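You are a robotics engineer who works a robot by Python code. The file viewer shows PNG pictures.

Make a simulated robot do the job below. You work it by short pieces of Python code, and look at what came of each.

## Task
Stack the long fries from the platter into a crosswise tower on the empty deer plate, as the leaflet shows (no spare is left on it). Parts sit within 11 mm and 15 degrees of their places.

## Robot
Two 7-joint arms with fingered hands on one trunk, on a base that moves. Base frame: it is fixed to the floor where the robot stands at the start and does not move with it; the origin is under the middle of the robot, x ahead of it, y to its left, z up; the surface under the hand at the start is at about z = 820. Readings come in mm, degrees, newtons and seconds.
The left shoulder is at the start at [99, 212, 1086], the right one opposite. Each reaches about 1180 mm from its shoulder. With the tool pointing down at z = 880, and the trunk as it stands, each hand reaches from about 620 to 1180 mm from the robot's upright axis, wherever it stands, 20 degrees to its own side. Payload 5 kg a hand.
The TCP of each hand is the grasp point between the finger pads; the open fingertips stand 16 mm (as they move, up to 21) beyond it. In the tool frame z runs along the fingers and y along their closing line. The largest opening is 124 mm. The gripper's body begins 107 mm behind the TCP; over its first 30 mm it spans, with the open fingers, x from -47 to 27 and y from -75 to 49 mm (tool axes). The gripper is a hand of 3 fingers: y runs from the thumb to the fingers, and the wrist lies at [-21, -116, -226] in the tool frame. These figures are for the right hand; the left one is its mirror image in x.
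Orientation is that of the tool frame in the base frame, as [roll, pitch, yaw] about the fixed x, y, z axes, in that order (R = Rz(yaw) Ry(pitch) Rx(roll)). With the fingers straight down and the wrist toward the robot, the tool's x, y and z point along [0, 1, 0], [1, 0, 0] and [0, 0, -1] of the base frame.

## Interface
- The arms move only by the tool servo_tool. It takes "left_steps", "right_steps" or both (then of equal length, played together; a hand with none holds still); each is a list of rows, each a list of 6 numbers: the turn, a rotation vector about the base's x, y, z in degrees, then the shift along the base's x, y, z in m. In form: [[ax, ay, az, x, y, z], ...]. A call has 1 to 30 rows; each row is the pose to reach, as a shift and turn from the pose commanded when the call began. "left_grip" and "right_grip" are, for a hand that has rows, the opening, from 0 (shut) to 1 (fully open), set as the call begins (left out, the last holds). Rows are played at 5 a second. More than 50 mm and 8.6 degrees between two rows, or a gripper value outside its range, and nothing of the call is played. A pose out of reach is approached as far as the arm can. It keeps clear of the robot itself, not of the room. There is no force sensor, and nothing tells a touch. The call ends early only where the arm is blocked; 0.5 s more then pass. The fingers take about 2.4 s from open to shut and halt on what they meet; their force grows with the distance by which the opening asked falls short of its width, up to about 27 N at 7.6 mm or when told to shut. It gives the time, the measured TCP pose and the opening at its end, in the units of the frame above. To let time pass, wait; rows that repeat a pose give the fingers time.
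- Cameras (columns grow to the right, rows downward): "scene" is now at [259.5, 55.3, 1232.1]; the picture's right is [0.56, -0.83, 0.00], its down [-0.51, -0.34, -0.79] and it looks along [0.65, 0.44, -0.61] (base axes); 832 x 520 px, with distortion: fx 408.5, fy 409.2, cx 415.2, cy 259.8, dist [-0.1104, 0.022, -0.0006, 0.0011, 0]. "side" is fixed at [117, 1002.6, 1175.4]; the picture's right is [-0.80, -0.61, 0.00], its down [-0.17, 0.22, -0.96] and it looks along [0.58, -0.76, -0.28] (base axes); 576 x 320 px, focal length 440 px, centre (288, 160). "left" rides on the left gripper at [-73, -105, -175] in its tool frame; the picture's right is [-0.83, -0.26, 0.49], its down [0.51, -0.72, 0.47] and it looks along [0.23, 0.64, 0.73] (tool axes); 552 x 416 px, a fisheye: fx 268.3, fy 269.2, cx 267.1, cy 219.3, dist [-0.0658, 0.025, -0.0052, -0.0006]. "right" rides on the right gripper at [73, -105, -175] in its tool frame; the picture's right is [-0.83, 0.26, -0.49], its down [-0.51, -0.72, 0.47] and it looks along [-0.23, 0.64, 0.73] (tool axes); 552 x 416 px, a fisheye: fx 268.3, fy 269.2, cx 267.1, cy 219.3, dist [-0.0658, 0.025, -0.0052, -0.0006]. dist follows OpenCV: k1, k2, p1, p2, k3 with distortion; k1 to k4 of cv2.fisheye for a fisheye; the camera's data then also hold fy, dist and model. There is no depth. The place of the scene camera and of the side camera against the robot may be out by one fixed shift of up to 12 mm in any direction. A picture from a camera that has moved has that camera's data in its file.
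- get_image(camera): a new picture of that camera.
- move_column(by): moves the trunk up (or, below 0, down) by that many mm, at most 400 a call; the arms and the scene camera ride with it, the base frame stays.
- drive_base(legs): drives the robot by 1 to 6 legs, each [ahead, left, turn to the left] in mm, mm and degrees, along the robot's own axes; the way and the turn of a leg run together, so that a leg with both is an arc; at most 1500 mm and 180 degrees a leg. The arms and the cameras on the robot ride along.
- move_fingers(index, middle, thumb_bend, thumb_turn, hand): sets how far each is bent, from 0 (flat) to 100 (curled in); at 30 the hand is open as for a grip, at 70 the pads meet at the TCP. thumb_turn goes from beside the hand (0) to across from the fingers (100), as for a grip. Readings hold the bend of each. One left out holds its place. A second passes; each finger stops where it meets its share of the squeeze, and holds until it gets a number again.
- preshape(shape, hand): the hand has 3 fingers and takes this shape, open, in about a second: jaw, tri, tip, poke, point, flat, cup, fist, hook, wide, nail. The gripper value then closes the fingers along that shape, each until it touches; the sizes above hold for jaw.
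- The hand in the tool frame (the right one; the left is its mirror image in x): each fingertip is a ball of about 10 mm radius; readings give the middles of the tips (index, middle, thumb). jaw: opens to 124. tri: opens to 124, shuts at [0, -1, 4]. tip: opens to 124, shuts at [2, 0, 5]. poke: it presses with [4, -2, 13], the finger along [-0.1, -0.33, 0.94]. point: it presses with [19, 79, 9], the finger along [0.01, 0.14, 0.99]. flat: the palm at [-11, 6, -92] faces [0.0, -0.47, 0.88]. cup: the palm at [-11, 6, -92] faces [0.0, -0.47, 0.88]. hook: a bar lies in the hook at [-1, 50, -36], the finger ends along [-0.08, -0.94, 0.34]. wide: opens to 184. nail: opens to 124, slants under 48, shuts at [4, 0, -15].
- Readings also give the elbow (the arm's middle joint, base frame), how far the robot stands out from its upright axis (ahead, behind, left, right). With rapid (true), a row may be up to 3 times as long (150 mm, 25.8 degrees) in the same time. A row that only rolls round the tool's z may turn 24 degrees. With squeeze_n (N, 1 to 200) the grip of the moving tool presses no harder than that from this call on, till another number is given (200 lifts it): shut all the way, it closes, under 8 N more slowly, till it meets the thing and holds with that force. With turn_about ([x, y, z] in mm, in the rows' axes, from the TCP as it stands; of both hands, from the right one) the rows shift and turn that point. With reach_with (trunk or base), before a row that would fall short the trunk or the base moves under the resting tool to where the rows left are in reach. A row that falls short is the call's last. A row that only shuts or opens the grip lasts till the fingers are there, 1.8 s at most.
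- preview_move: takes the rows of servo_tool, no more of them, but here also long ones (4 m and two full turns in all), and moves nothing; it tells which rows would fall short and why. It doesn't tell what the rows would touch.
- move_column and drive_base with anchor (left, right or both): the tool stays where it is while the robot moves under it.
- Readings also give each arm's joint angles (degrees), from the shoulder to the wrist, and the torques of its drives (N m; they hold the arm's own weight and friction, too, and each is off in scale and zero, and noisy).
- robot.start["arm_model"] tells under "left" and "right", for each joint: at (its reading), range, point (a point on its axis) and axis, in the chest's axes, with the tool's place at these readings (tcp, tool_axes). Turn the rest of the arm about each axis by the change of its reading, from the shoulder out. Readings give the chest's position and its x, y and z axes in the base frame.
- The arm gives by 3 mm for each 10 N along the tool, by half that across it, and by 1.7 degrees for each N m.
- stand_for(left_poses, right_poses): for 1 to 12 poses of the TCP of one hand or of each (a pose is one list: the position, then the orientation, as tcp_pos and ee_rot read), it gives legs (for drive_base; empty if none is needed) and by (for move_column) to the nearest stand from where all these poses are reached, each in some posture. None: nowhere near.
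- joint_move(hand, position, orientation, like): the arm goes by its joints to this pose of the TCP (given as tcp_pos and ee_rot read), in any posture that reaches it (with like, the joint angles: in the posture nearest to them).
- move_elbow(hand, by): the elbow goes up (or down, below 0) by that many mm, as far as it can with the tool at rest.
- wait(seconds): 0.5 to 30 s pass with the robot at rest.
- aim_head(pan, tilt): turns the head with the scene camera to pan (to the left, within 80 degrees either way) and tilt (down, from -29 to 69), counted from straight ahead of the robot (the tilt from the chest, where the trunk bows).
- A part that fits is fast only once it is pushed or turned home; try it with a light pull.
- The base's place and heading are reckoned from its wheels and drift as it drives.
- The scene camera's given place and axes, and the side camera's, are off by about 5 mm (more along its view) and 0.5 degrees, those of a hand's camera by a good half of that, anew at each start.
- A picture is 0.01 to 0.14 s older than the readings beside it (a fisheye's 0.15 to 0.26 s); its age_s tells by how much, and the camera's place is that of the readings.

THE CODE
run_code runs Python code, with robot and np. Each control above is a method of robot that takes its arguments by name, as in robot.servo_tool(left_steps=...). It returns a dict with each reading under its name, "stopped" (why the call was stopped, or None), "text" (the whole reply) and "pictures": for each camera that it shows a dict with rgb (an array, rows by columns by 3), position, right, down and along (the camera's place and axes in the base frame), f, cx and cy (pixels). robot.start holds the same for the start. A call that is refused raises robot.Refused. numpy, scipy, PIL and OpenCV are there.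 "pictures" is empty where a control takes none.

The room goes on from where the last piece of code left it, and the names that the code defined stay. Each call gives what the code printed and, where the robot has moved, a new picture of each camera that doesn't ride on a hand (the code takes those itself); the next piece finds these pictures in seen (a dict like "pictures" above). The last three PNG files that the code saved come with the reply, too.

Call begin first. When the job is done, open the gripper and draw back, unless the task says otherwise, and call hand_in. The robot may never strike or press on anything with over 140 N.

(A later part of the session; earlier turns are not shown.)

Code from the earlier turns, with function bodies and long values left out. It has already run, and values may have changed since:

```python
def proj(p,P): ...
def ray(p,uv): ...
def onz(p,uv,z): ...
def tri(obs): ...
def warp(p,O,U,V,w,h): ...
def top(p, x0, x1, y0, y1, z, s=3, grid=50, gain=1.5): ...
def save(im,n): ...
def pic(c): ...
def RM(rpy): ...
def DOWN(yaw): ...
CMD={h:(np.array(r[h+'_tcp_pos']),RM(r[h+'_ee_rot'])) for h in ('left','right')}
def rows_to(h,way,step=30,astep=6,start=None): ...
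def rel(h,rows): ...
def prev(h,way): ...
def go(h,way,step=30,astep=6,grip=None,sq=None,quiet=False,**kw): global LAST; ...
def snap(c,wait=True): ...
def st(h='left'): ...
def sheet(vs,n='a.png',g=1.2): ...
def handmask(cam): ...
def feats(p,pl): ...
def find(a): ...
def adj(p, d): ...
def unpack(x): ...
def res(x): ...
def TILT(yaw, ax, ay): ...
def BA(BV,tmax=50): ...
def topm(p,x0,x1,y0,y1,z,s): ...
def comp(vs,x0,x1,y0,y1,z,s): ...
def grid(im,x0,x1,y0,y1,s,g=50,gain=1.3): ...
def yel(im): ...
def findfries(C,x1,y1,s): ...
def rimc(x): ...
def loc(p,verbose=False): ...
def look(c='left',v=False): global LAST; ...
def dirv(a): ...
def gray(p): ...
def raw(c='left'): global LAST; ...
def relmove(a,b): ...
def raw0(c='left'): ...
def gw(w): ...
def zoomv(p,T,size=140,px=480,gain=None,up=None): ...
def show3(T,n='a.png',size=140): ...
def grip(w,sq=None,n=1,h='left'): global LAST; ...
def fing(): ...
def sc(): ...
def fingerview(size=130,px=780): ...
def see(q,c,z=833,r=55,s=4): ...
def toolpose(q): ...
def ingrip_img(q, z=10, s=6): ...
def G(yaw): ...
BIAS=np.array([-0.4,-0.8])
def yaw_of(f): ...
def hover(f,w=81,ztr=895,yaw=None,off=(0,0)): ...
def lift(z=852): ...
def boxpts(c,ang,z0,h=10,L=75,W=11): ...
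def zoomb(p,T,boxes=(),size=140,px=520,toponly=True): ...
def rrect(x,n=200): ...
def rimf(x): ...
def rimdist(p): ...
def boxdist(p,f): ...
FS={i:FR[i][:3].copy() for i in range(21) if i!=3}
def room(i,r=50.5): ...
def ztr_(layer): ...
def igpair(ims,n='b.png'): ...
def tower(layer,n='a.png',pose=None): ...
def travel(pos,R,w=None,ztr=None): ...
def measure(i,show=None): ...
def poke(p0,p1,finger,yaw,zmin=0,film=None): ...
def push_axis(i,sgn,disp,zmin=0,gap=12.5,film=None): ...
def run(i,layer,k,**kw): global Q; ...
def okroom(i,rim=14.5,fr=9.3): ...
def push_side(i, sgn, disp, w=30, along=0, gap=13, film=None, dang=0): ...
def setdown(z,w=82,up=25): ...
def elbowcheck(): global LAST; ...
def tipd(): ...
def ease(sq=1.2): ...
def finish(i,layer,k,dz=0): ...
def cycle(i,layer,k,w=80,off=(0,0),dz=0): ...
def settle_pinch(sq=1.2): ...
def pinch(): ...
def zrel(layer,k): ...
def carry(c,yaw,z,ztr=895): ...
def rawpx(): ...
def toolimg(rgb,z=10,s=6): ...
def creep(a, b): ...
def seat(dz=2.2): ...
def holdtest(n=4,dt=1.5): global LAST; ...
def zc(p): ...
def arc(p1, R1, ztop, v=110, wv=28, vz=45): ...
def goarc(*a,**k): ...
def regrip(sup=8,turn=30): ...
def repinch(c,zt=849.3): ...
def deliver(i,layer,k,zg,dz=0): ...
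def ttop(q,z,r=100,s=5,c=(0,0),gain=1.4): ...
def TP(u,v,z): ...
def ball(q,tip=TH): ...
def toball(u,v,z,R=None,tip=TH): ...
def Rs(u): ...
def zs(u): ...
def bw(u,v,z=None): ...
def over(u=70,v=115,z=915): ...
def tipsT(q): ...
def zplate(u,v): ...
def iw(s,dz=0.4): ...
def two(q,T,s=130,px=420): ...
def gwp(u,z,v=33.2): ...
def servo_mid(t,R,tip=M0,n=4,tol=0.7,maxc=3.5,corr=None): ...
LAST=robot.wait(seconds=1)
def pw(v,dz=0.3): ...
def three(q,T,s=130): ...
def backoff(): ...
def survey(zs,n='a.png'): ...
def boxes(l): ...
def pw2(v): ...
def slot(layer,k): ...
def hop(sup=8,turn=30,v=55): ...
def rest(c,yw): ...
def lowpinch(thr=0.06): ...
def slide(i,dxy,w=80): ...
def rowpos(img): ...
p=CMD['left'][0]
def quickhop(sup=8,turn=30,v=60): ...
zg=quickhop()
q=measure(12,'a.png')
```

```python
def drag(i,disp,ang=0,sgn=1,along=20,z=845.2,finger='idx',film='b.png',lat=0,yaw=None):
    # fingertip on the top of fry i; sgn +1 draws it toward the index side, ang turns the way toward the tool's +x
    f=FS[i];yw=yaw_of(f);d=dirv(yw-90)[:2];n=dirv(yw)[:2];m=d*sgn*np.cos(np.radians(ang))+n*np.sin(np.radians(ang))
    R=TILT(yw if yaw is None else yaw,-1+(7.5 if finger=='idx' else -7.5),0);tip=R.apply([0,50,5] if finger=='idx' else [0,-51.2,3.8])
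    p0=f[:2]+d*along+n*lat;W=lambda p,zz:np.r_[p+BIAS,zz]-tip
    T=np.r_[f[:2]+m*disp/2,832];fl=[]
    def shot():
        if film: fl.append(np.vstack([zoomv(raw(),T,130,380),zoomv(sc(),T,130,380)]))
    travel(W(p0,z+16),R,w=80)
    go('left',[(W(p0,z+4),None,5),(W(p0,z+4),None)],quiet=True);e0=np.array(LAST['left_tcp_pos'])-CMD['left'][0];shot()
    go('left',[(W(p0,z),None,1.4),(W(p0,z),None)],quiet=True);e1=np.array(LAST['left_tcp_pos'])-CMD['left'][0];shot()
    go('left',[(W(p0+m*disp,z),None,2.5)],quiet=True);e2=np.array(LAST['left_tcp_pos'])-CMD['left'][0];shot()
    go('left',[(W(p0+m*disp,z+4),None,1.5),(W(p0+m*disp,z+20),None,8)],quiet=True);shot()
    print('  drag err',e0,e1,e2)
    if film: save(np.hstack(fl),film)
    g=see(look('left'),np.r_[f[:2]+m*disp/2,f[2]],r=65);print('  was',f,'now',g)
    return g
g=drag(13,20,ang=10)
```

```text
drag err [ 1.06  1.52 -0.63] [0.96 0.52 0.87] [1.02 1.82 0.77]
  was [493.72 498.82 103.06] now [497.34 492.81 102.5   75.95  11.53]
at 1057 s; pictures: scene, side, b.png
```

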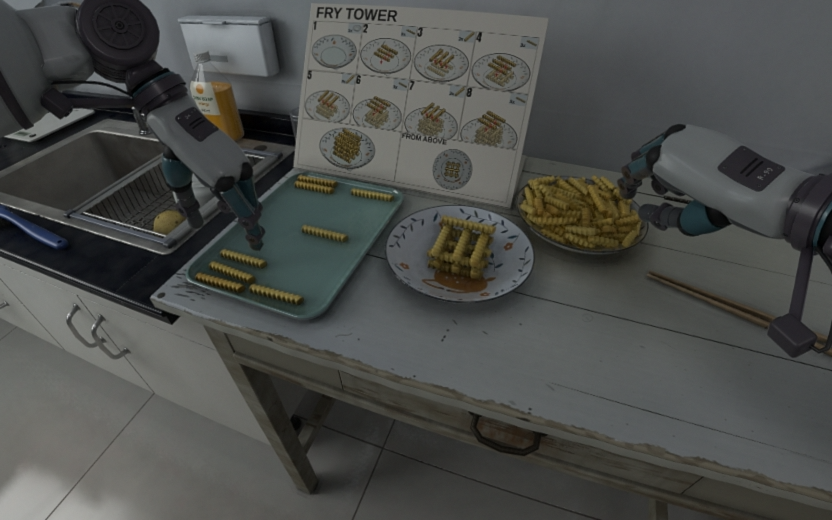

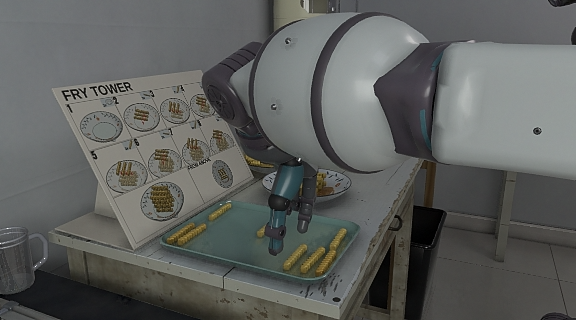

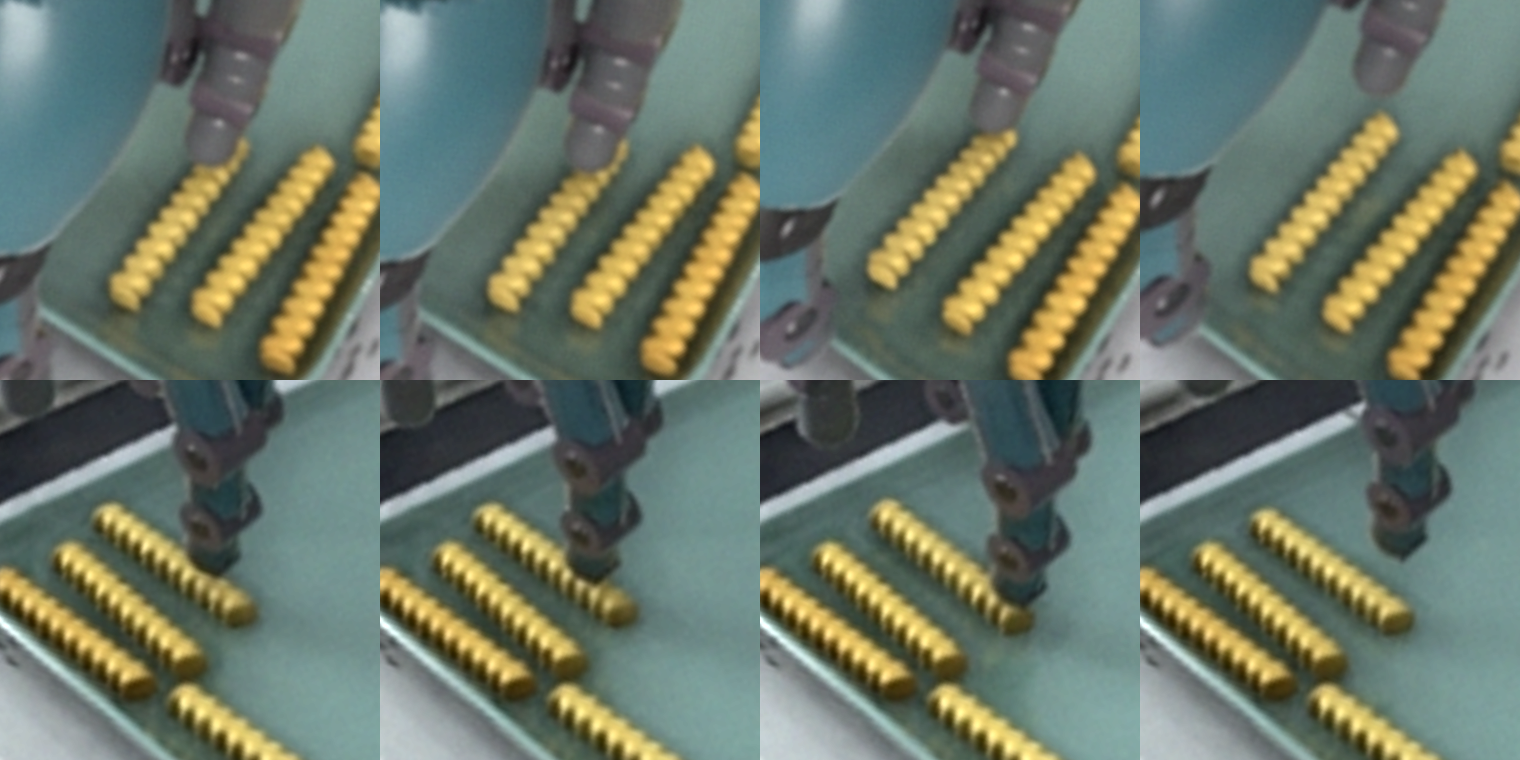

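```python
FS[13]=g[:3].copy()
g=drag(13,18,ang=20,along=8,z=844.1)
FS[13]=g[:3].copy();print(room(13))
```

```text
drag err [-0.04  0.96  1.37] [0.56 1.36 1.67] [-0.01  2.54  2.17]
  was [497.34 492.81 102.5 ] now [500.59 488.92 100.37  71.13  10.94]
['idx rim 69 fry 30.3(12)', 'thb rim 15 fry 28.4(12)']
at 1066 s; pictures: scene, side, b.png
```

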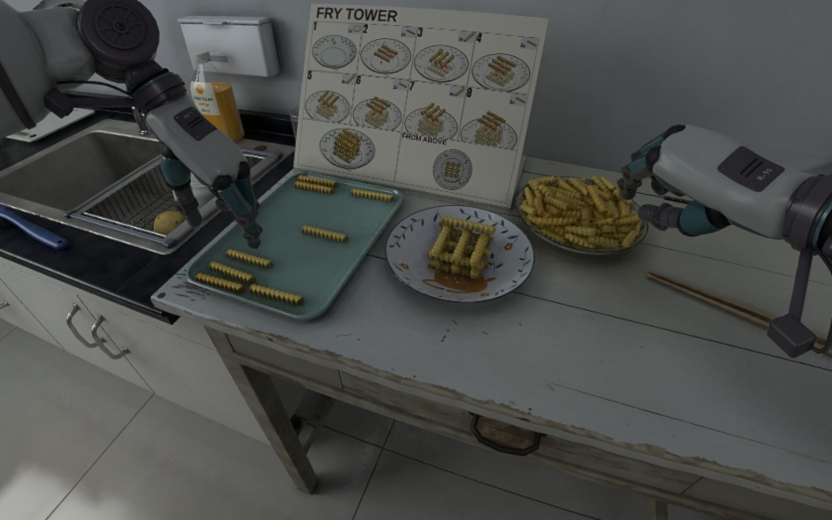

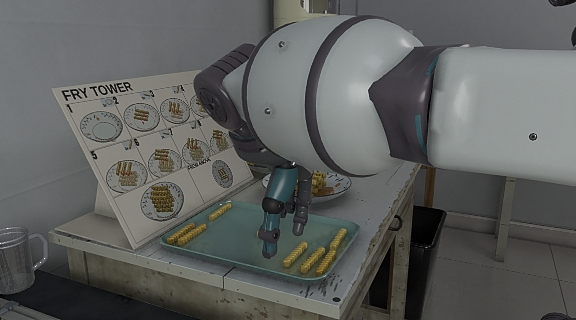

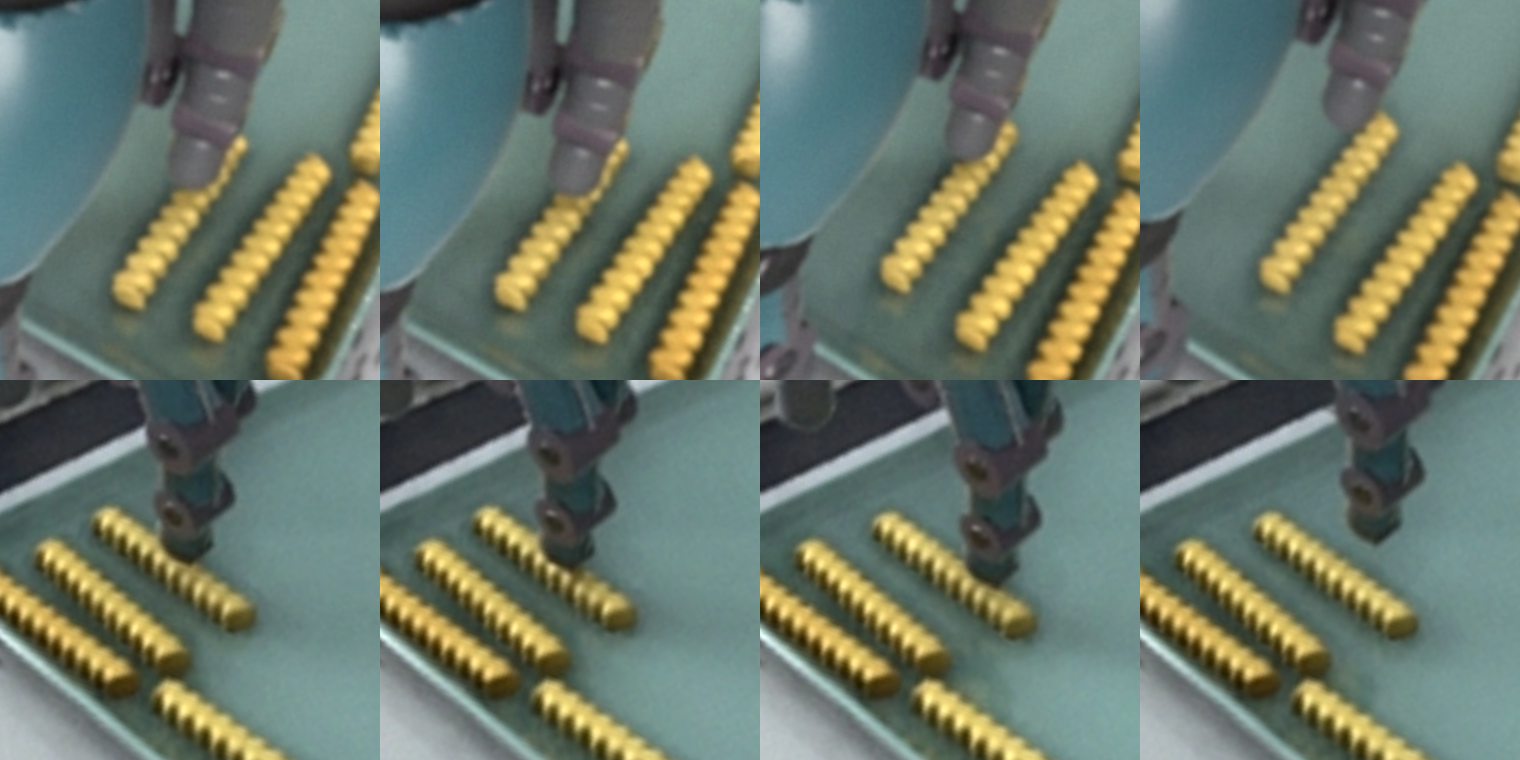

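```python
q=measure(13)
push_axis(13,1,14,zmin=839,film='b.png')
q=measure(13,'a.png')
```

```text
seen 13 [502.1  486.03 101.73  76.84  10.88] was [500.59 488.92 100.37] n 52
   ['idx rim 71 fry 33.7(12)', 'thb rim 18 fry 27.0(12)']
  poke err [ 2.29  1.64 -0.73] [1.3  0.21 0.17]
  seen 13 [504.59 473.63 101.81  76.57  10.86] was [504.94 472.33 101.73] n 71
   ['idx rim 71 fry 40.8(0)', 'thb rim 31 fry 25.6(12)']
at 1078 s; pictures: scene, side, b.png, a.png
```

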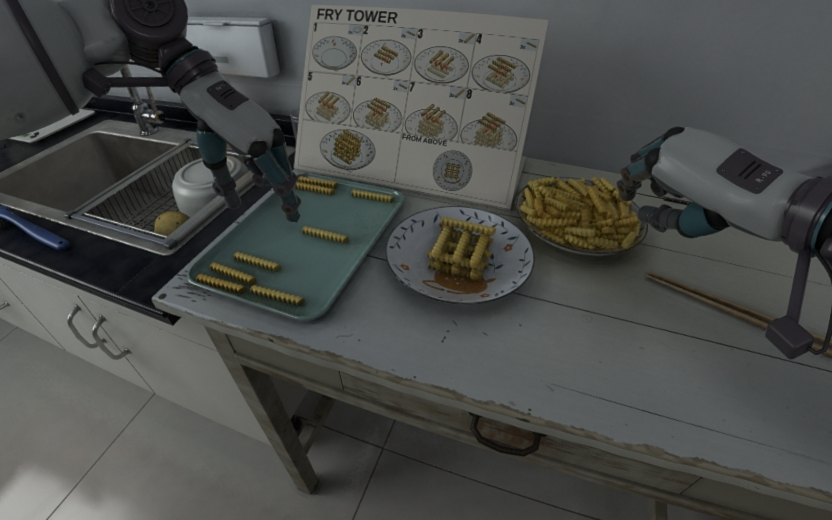

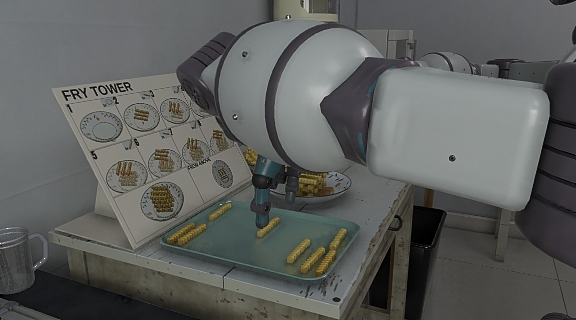

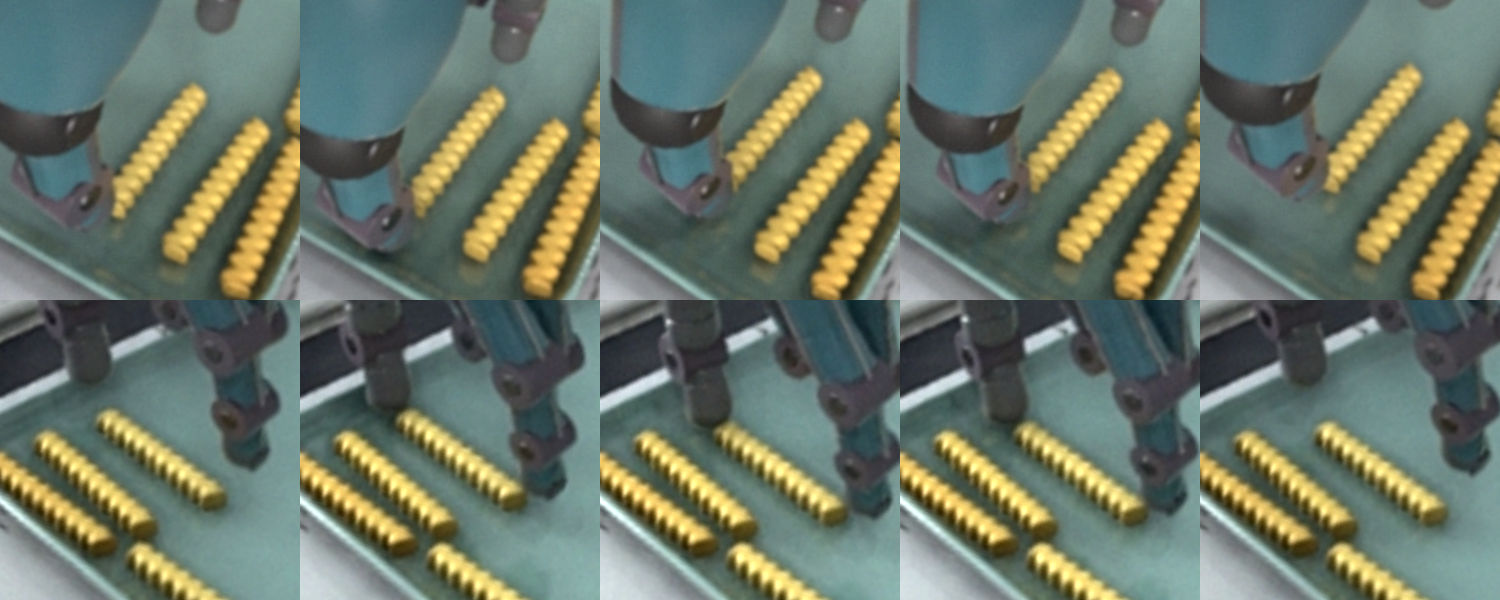

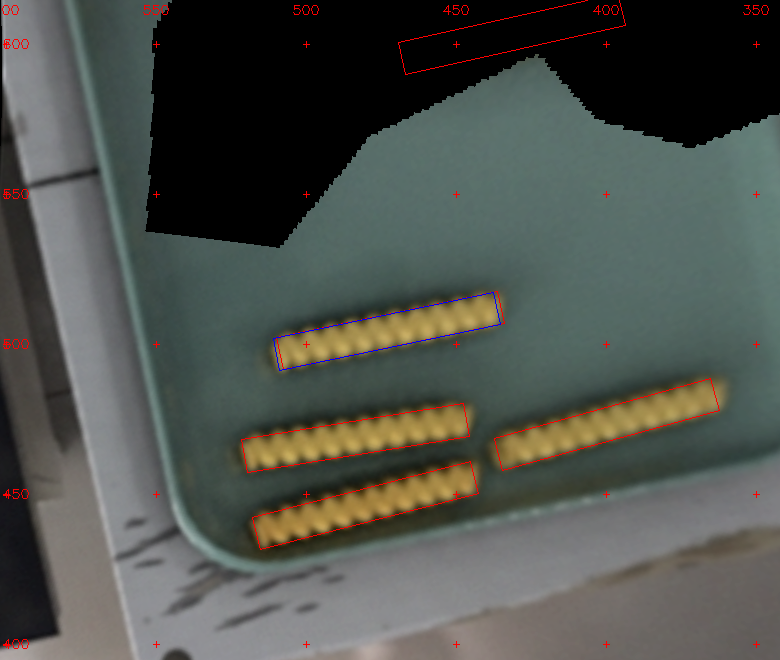

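```python
hover(FS[13]); p=CMD['left'][0]
go('left',[((p[0],p[1],845),None,5)],quiet=True)
zg=quickhop();print(zg)
```

```text
seat z 842.0 -> 841.7 w 71.7 -> 71.3 tips 91.8
  top [604.9, 430.9, 854.7] w 71.3 71.3 tips 91.8
  rest z [605.8, 431.9, 850.5]
   t 1097.7 w 72.3 [ 0.09  0.02 -0.01 -0.02]
  regrip z 849.4 tips 92.1 w 72.3 lift shift [-0.22 -0.18 -0.82 -0.15]
849.4
at 1098 s; pictures: scene, side, a.png, b.png
```

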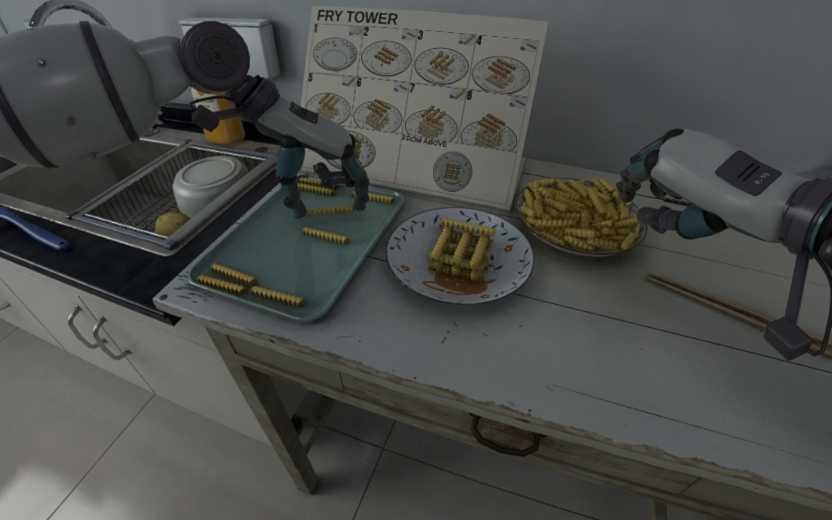

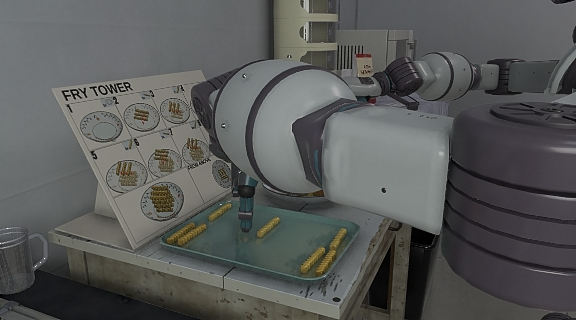

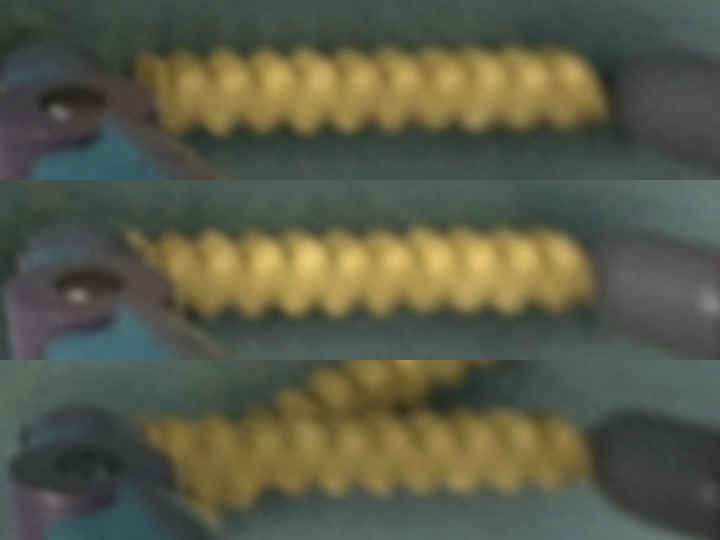

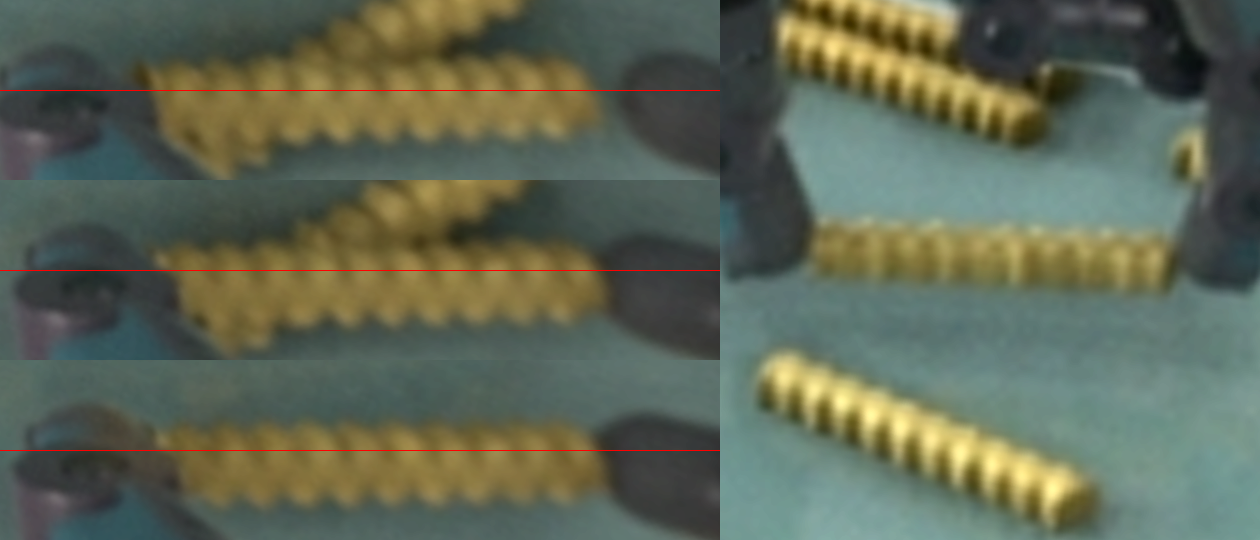

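```python
def ifstill(i,l,k,zg):
    a,b=holdtest(1,2.0)
    if np.abs(creep(a,b)).max()<0.13 and tipd()>90.5:
        print(deliver(i,l,k,zg)); return tower(l)
    print('not delivered')
Q=ifstill(13,5,0,zg)
```

```text
t 1100.2 w 72.3 [ 0.05 -0.01  0.15  0.01]
not delivered
at 1100 s; pictures: scene, side
```

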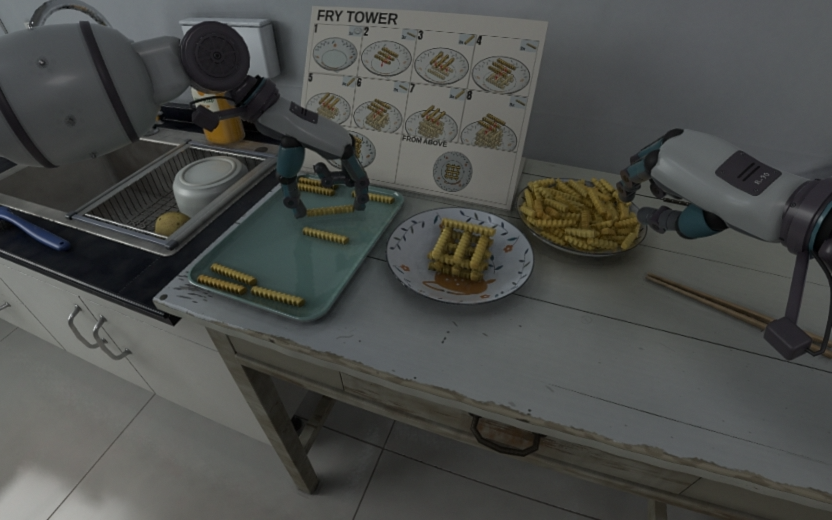

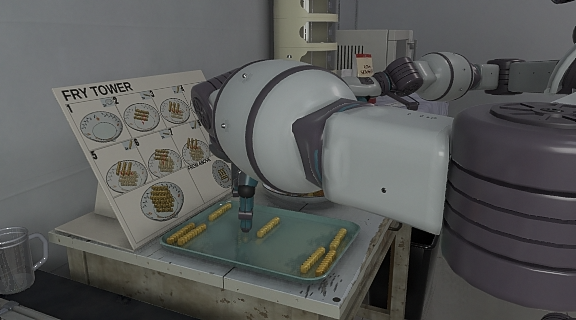

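```python
a,b=holdtest(3,2.0); print(tipd())
save(np.vstack([np.clip(toolimg(x)[60:240]*1.5,0,255).astype(np.uint8) for x in (a,b)]),'a.png')
```

```text
t 1102.7 w 72.3 [-0.    0.    0.07  0.01]
   t 1104.7 w 72.3 [-0.03 -0.02 -0.02 -0.  ]
   t 1106.7 w 72.3 [ 0.02 -0.01  0.03  0.02]
92.1
at 1107 s; pictures: scene, side, a.png
```

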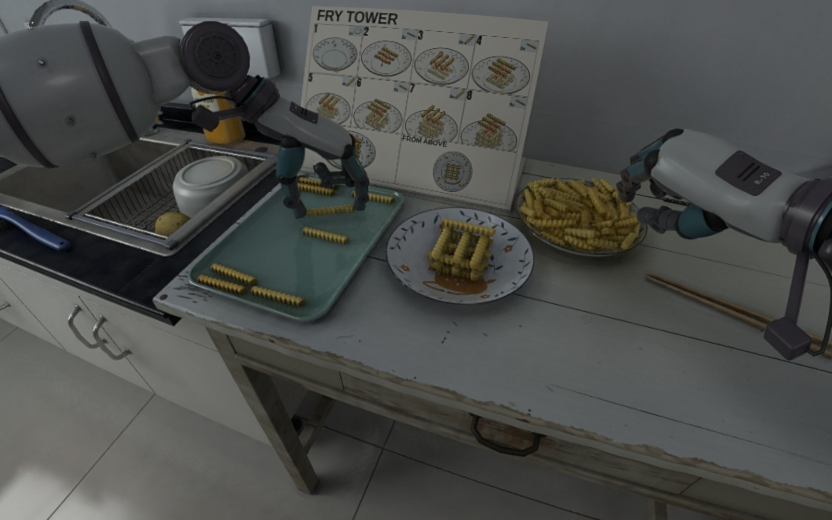

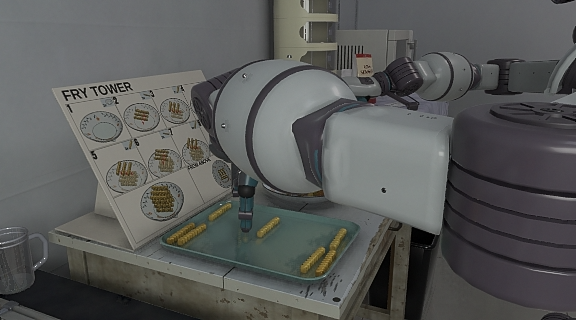

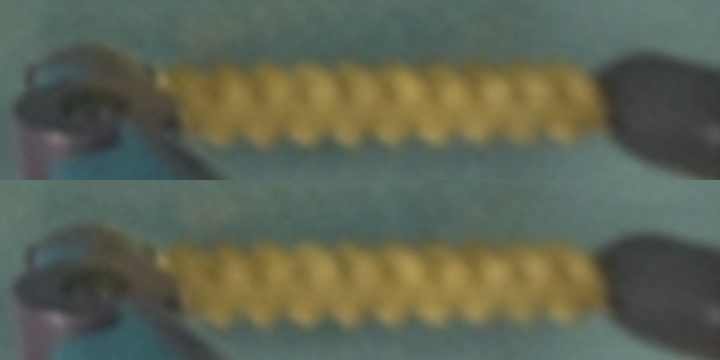

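```python
print(deliver(13,5,0,zg)); Q=tower(5)
```

```text
over [659.9, 228.5, 887.5] w 72.3 1111.3
  down [661.6, 228.8, 882.4] cmd [659.93 227.37 881.2 ] w 72.3 1112.4
True
at 1118 s; pictures: scene, side, c.png, a.png
```

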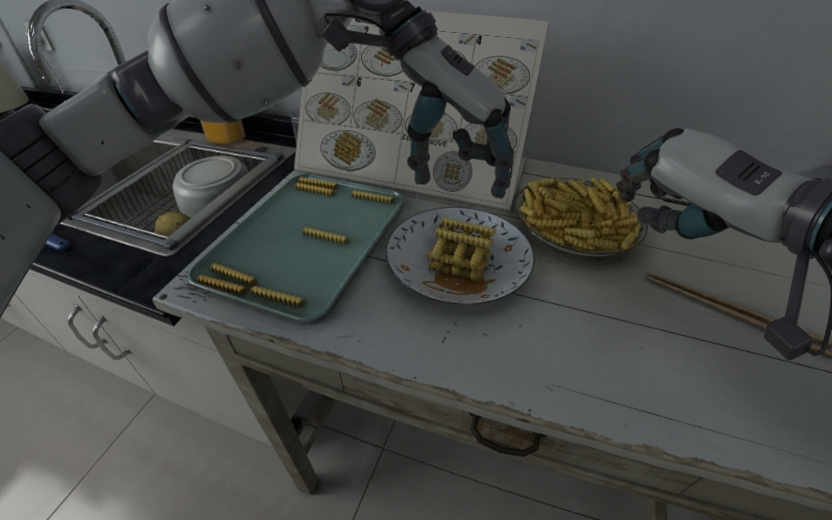

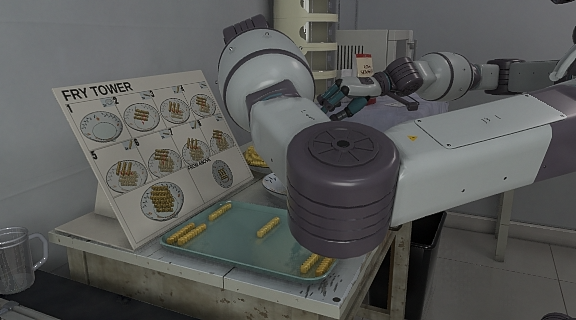

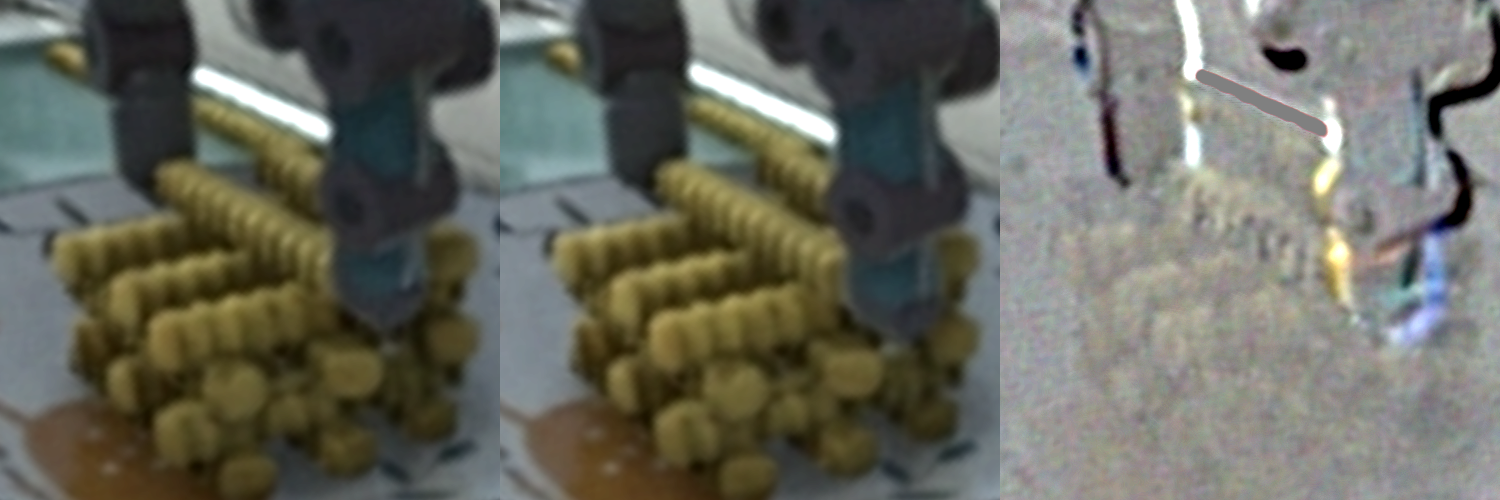

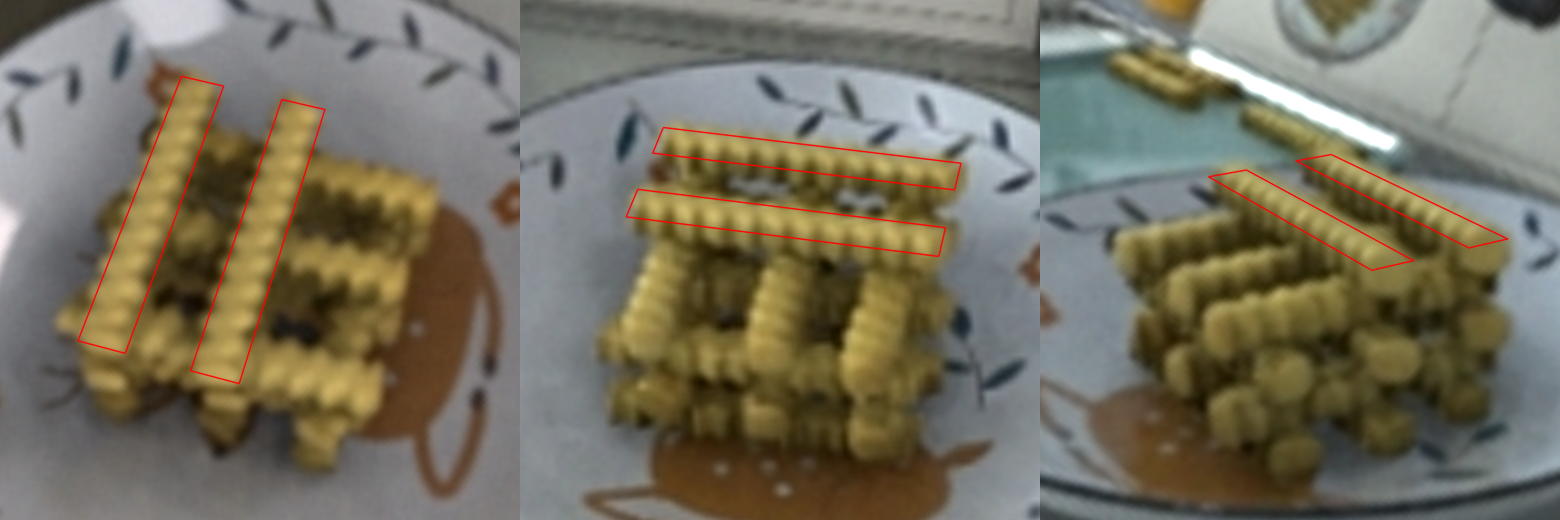

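```python
q=measure(12)
f=FS[12];yw=yaw_of(f);n=dirv(yw)[:2];d=dirv(yw-90)[:2]
hover(f,w=80,off=n*4.5+d*1.0)
c=f[:2]+BIAS+d*1.0
go('left',[((*(c+n*4.5),846),None,5),((*(c+n*4.5),842.6),None,1.5)],quiet=True);print(LAST['left_tcp_pos'],CMD['left'][0]);i0=rawpx()
go('left',[((*(c+n*0.8),842.6),None,1.5)],quiet=True);print(LAST['left_tcp_pos'],CMD['left'][0]);i1=rawpx()
grip(60,1.2,n=7);print(tipd(),LAST['left_gripper_width']);i2=rawpx()
save(np.vstack([np.clip(toolimg(x)[0:260]*1.5,0,255).astype(np.uint8) for x in (i0,i1,i2)]),'a.png')
```

```text
seen 12 [469.41 483.98  99.25  77.03  11.  ] was [469.12 484.01  99.32] n 54
   ['idx rim 37 fry 7.4(0)', 'thb rim 14 fry 24.2(11)']
[474.5, 483.9, 842.9] [473.61 482.91 842.6 ]
[470.5, 483.7, 842.6] [469.96 482.32 842.6 ]
91.7 71.1
at 1127 s; pictures: scene, side, a.png
```

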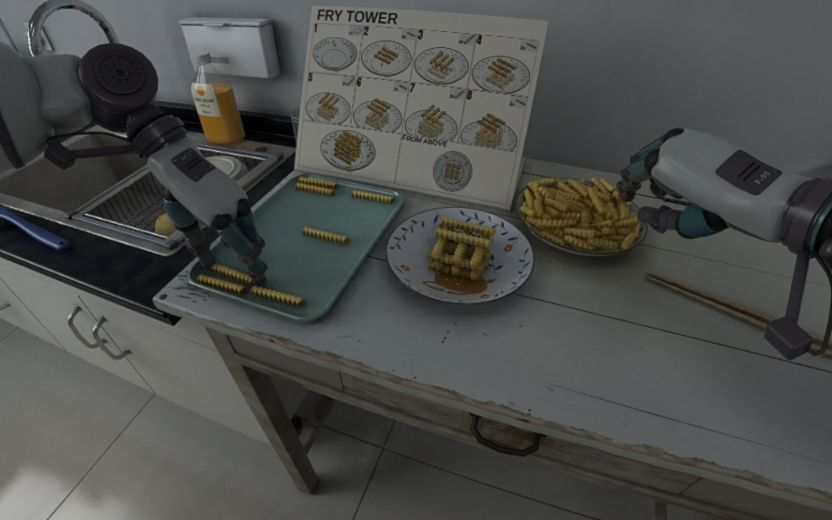

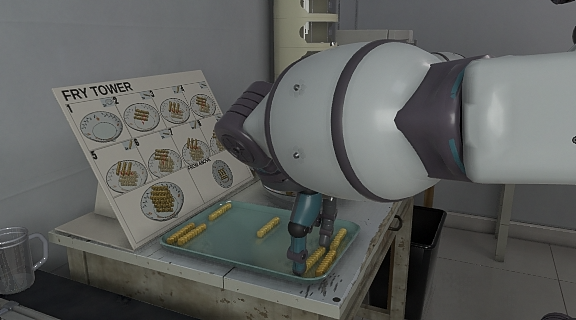

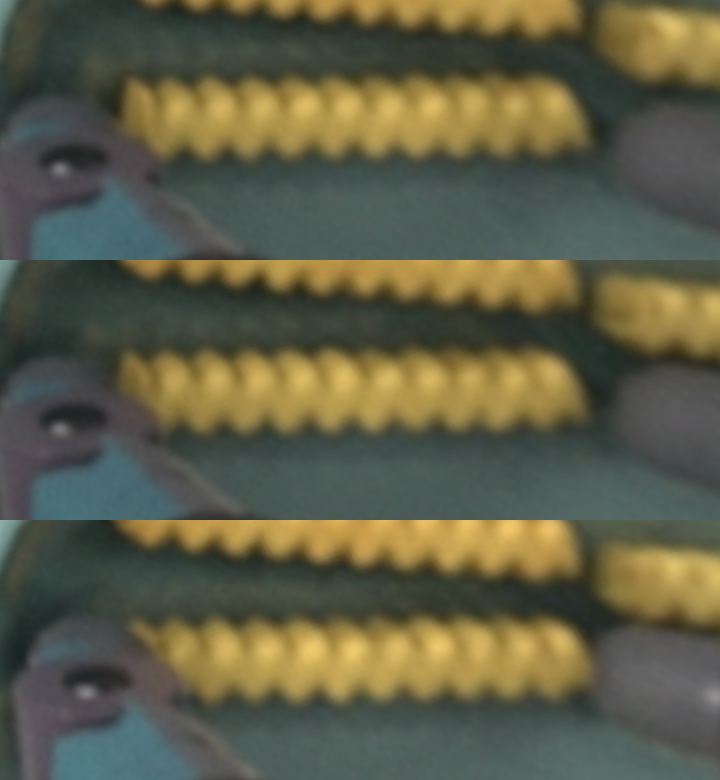

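```python
p=CMD['left'][0].copy();t=p[:2]+n*62+d*22
go('left',[((*(p[:2]+n*10+d*3),842.4),None,2.5),((*t,842.0),None,5)],quiet=True);print(tipd(),LAST['left_gripper_width'])
grip(80,n=4);go('left',[((*t,848),None,3),((*t,868),None,10)],quiet=True)
FS[12]=np.r_[FS[12][:2]+n*62+d*22,FS[12][2]]
q=measure(12,'a.png')
```

```text
91.1 69.8
  seen 12 [533.55 470.8   99.05  76.7   10.88] was [534.14 472.23  99.25] n 88
   ['idx rim 84 fry 57.6(8)', 'thb rim 40 fry 80.9(11)']
at 1136 s; pictures: scene, side, a.png
```

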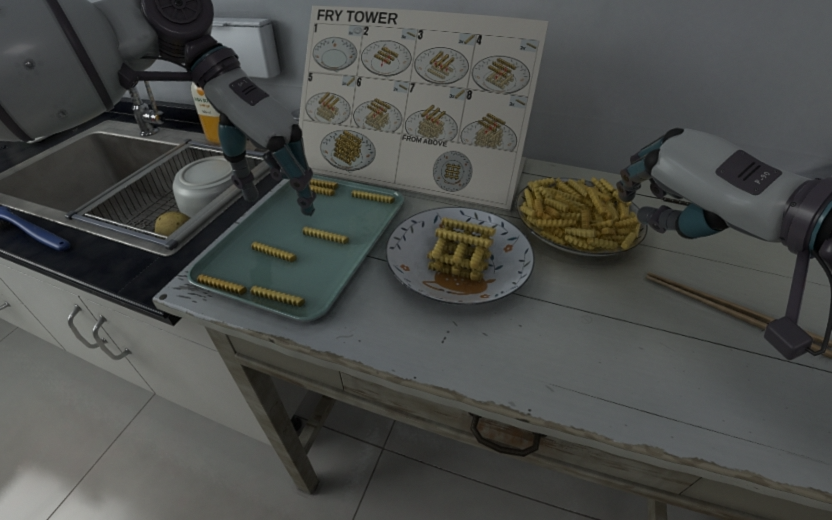

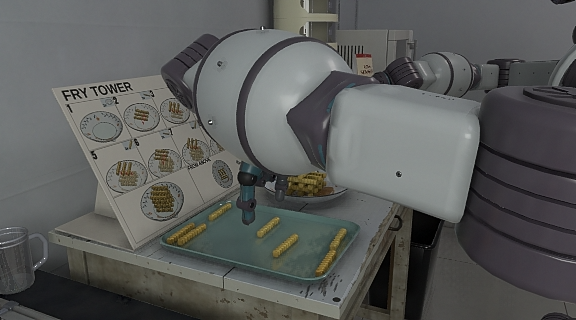

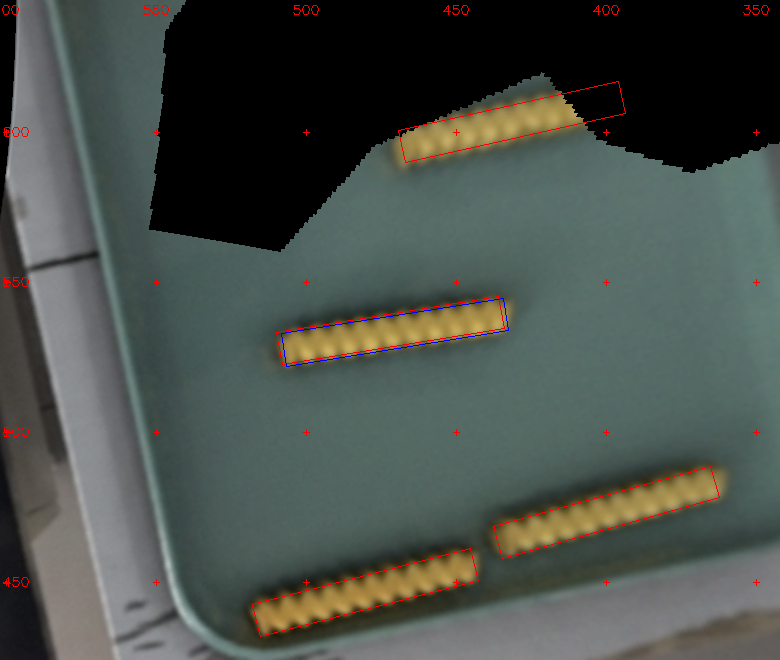

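```python
def fetch(i):
    hover(FS[i]); p=CMD['left'][0]
    go('left',[((p[0],p[1],845),None,5)],quiet=True)
    return quickhop()
zg=fetch(12);print(zg)
```

```text
seat z 841.8 -> 841.6 w 71.8 -> 71.7 tips 93.9
  top [604.2, 432.2, 855.1] w 71.7 71.2 tips 92.8
  rest z [604.9, 431.9, 851.1]
   t 1157.6 w 72.0 [ 0.01 -0.01  0.02  0.03]
  regrip z 848.9 tips 92.8 w 72.0 lift shift [-0.54 -0.23 -1.18 -0.31]
848.9
at 1158 s; pictures: scene, side, a.png, b.png
```

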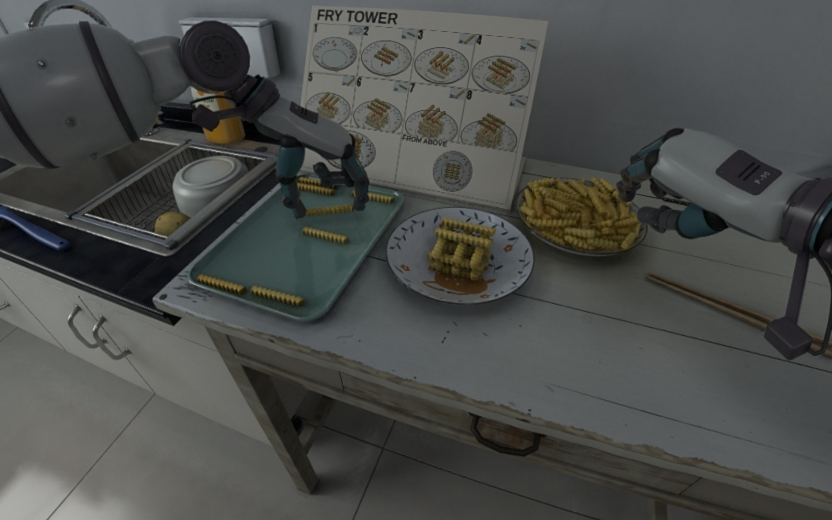

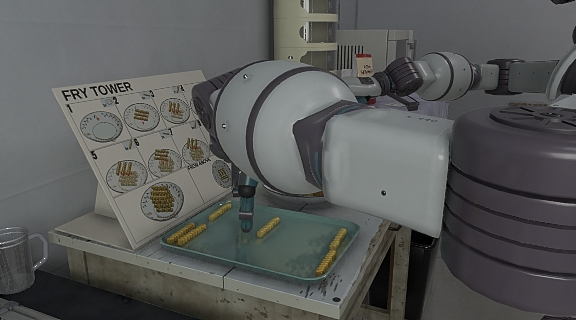

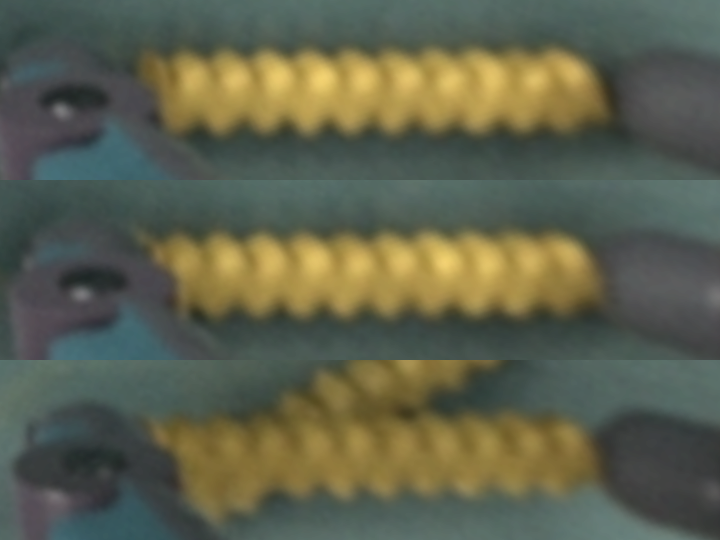

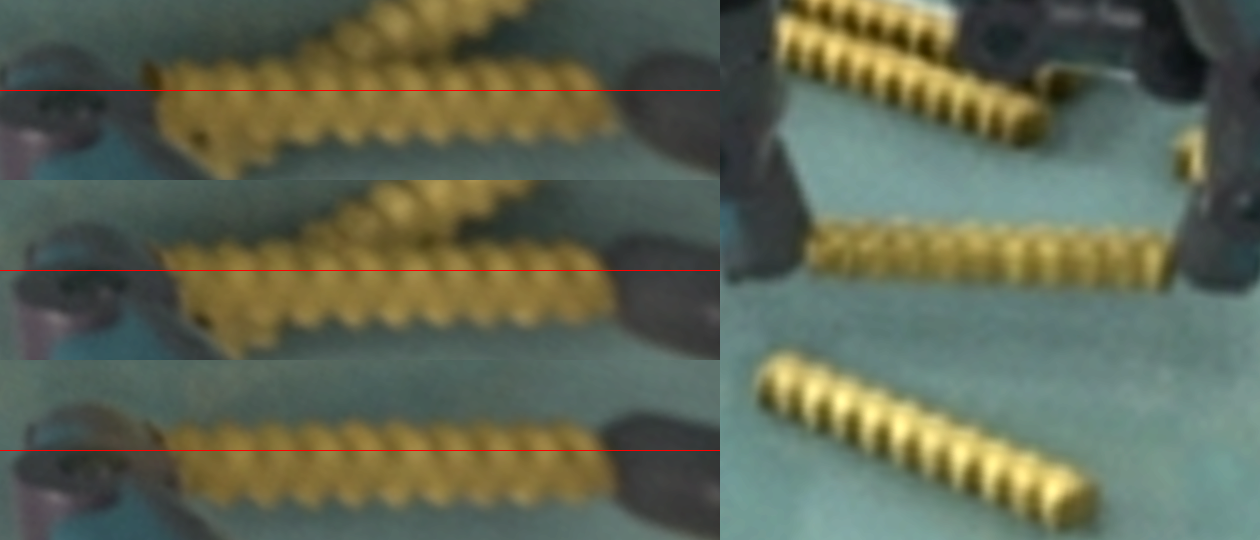

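```python
print(deliver(12,5,-1,zg)); Q=tower(5)
```

```text
over [634.4, 222.0, 886.8] w 71.9 1162.1
  down [634.5, 223.1, 881.3] cmd [634.57 221.65 880.7 ] w 71.9 1163.3
True
at 1169 s; pictures: scene, side, c.png, a.png
```

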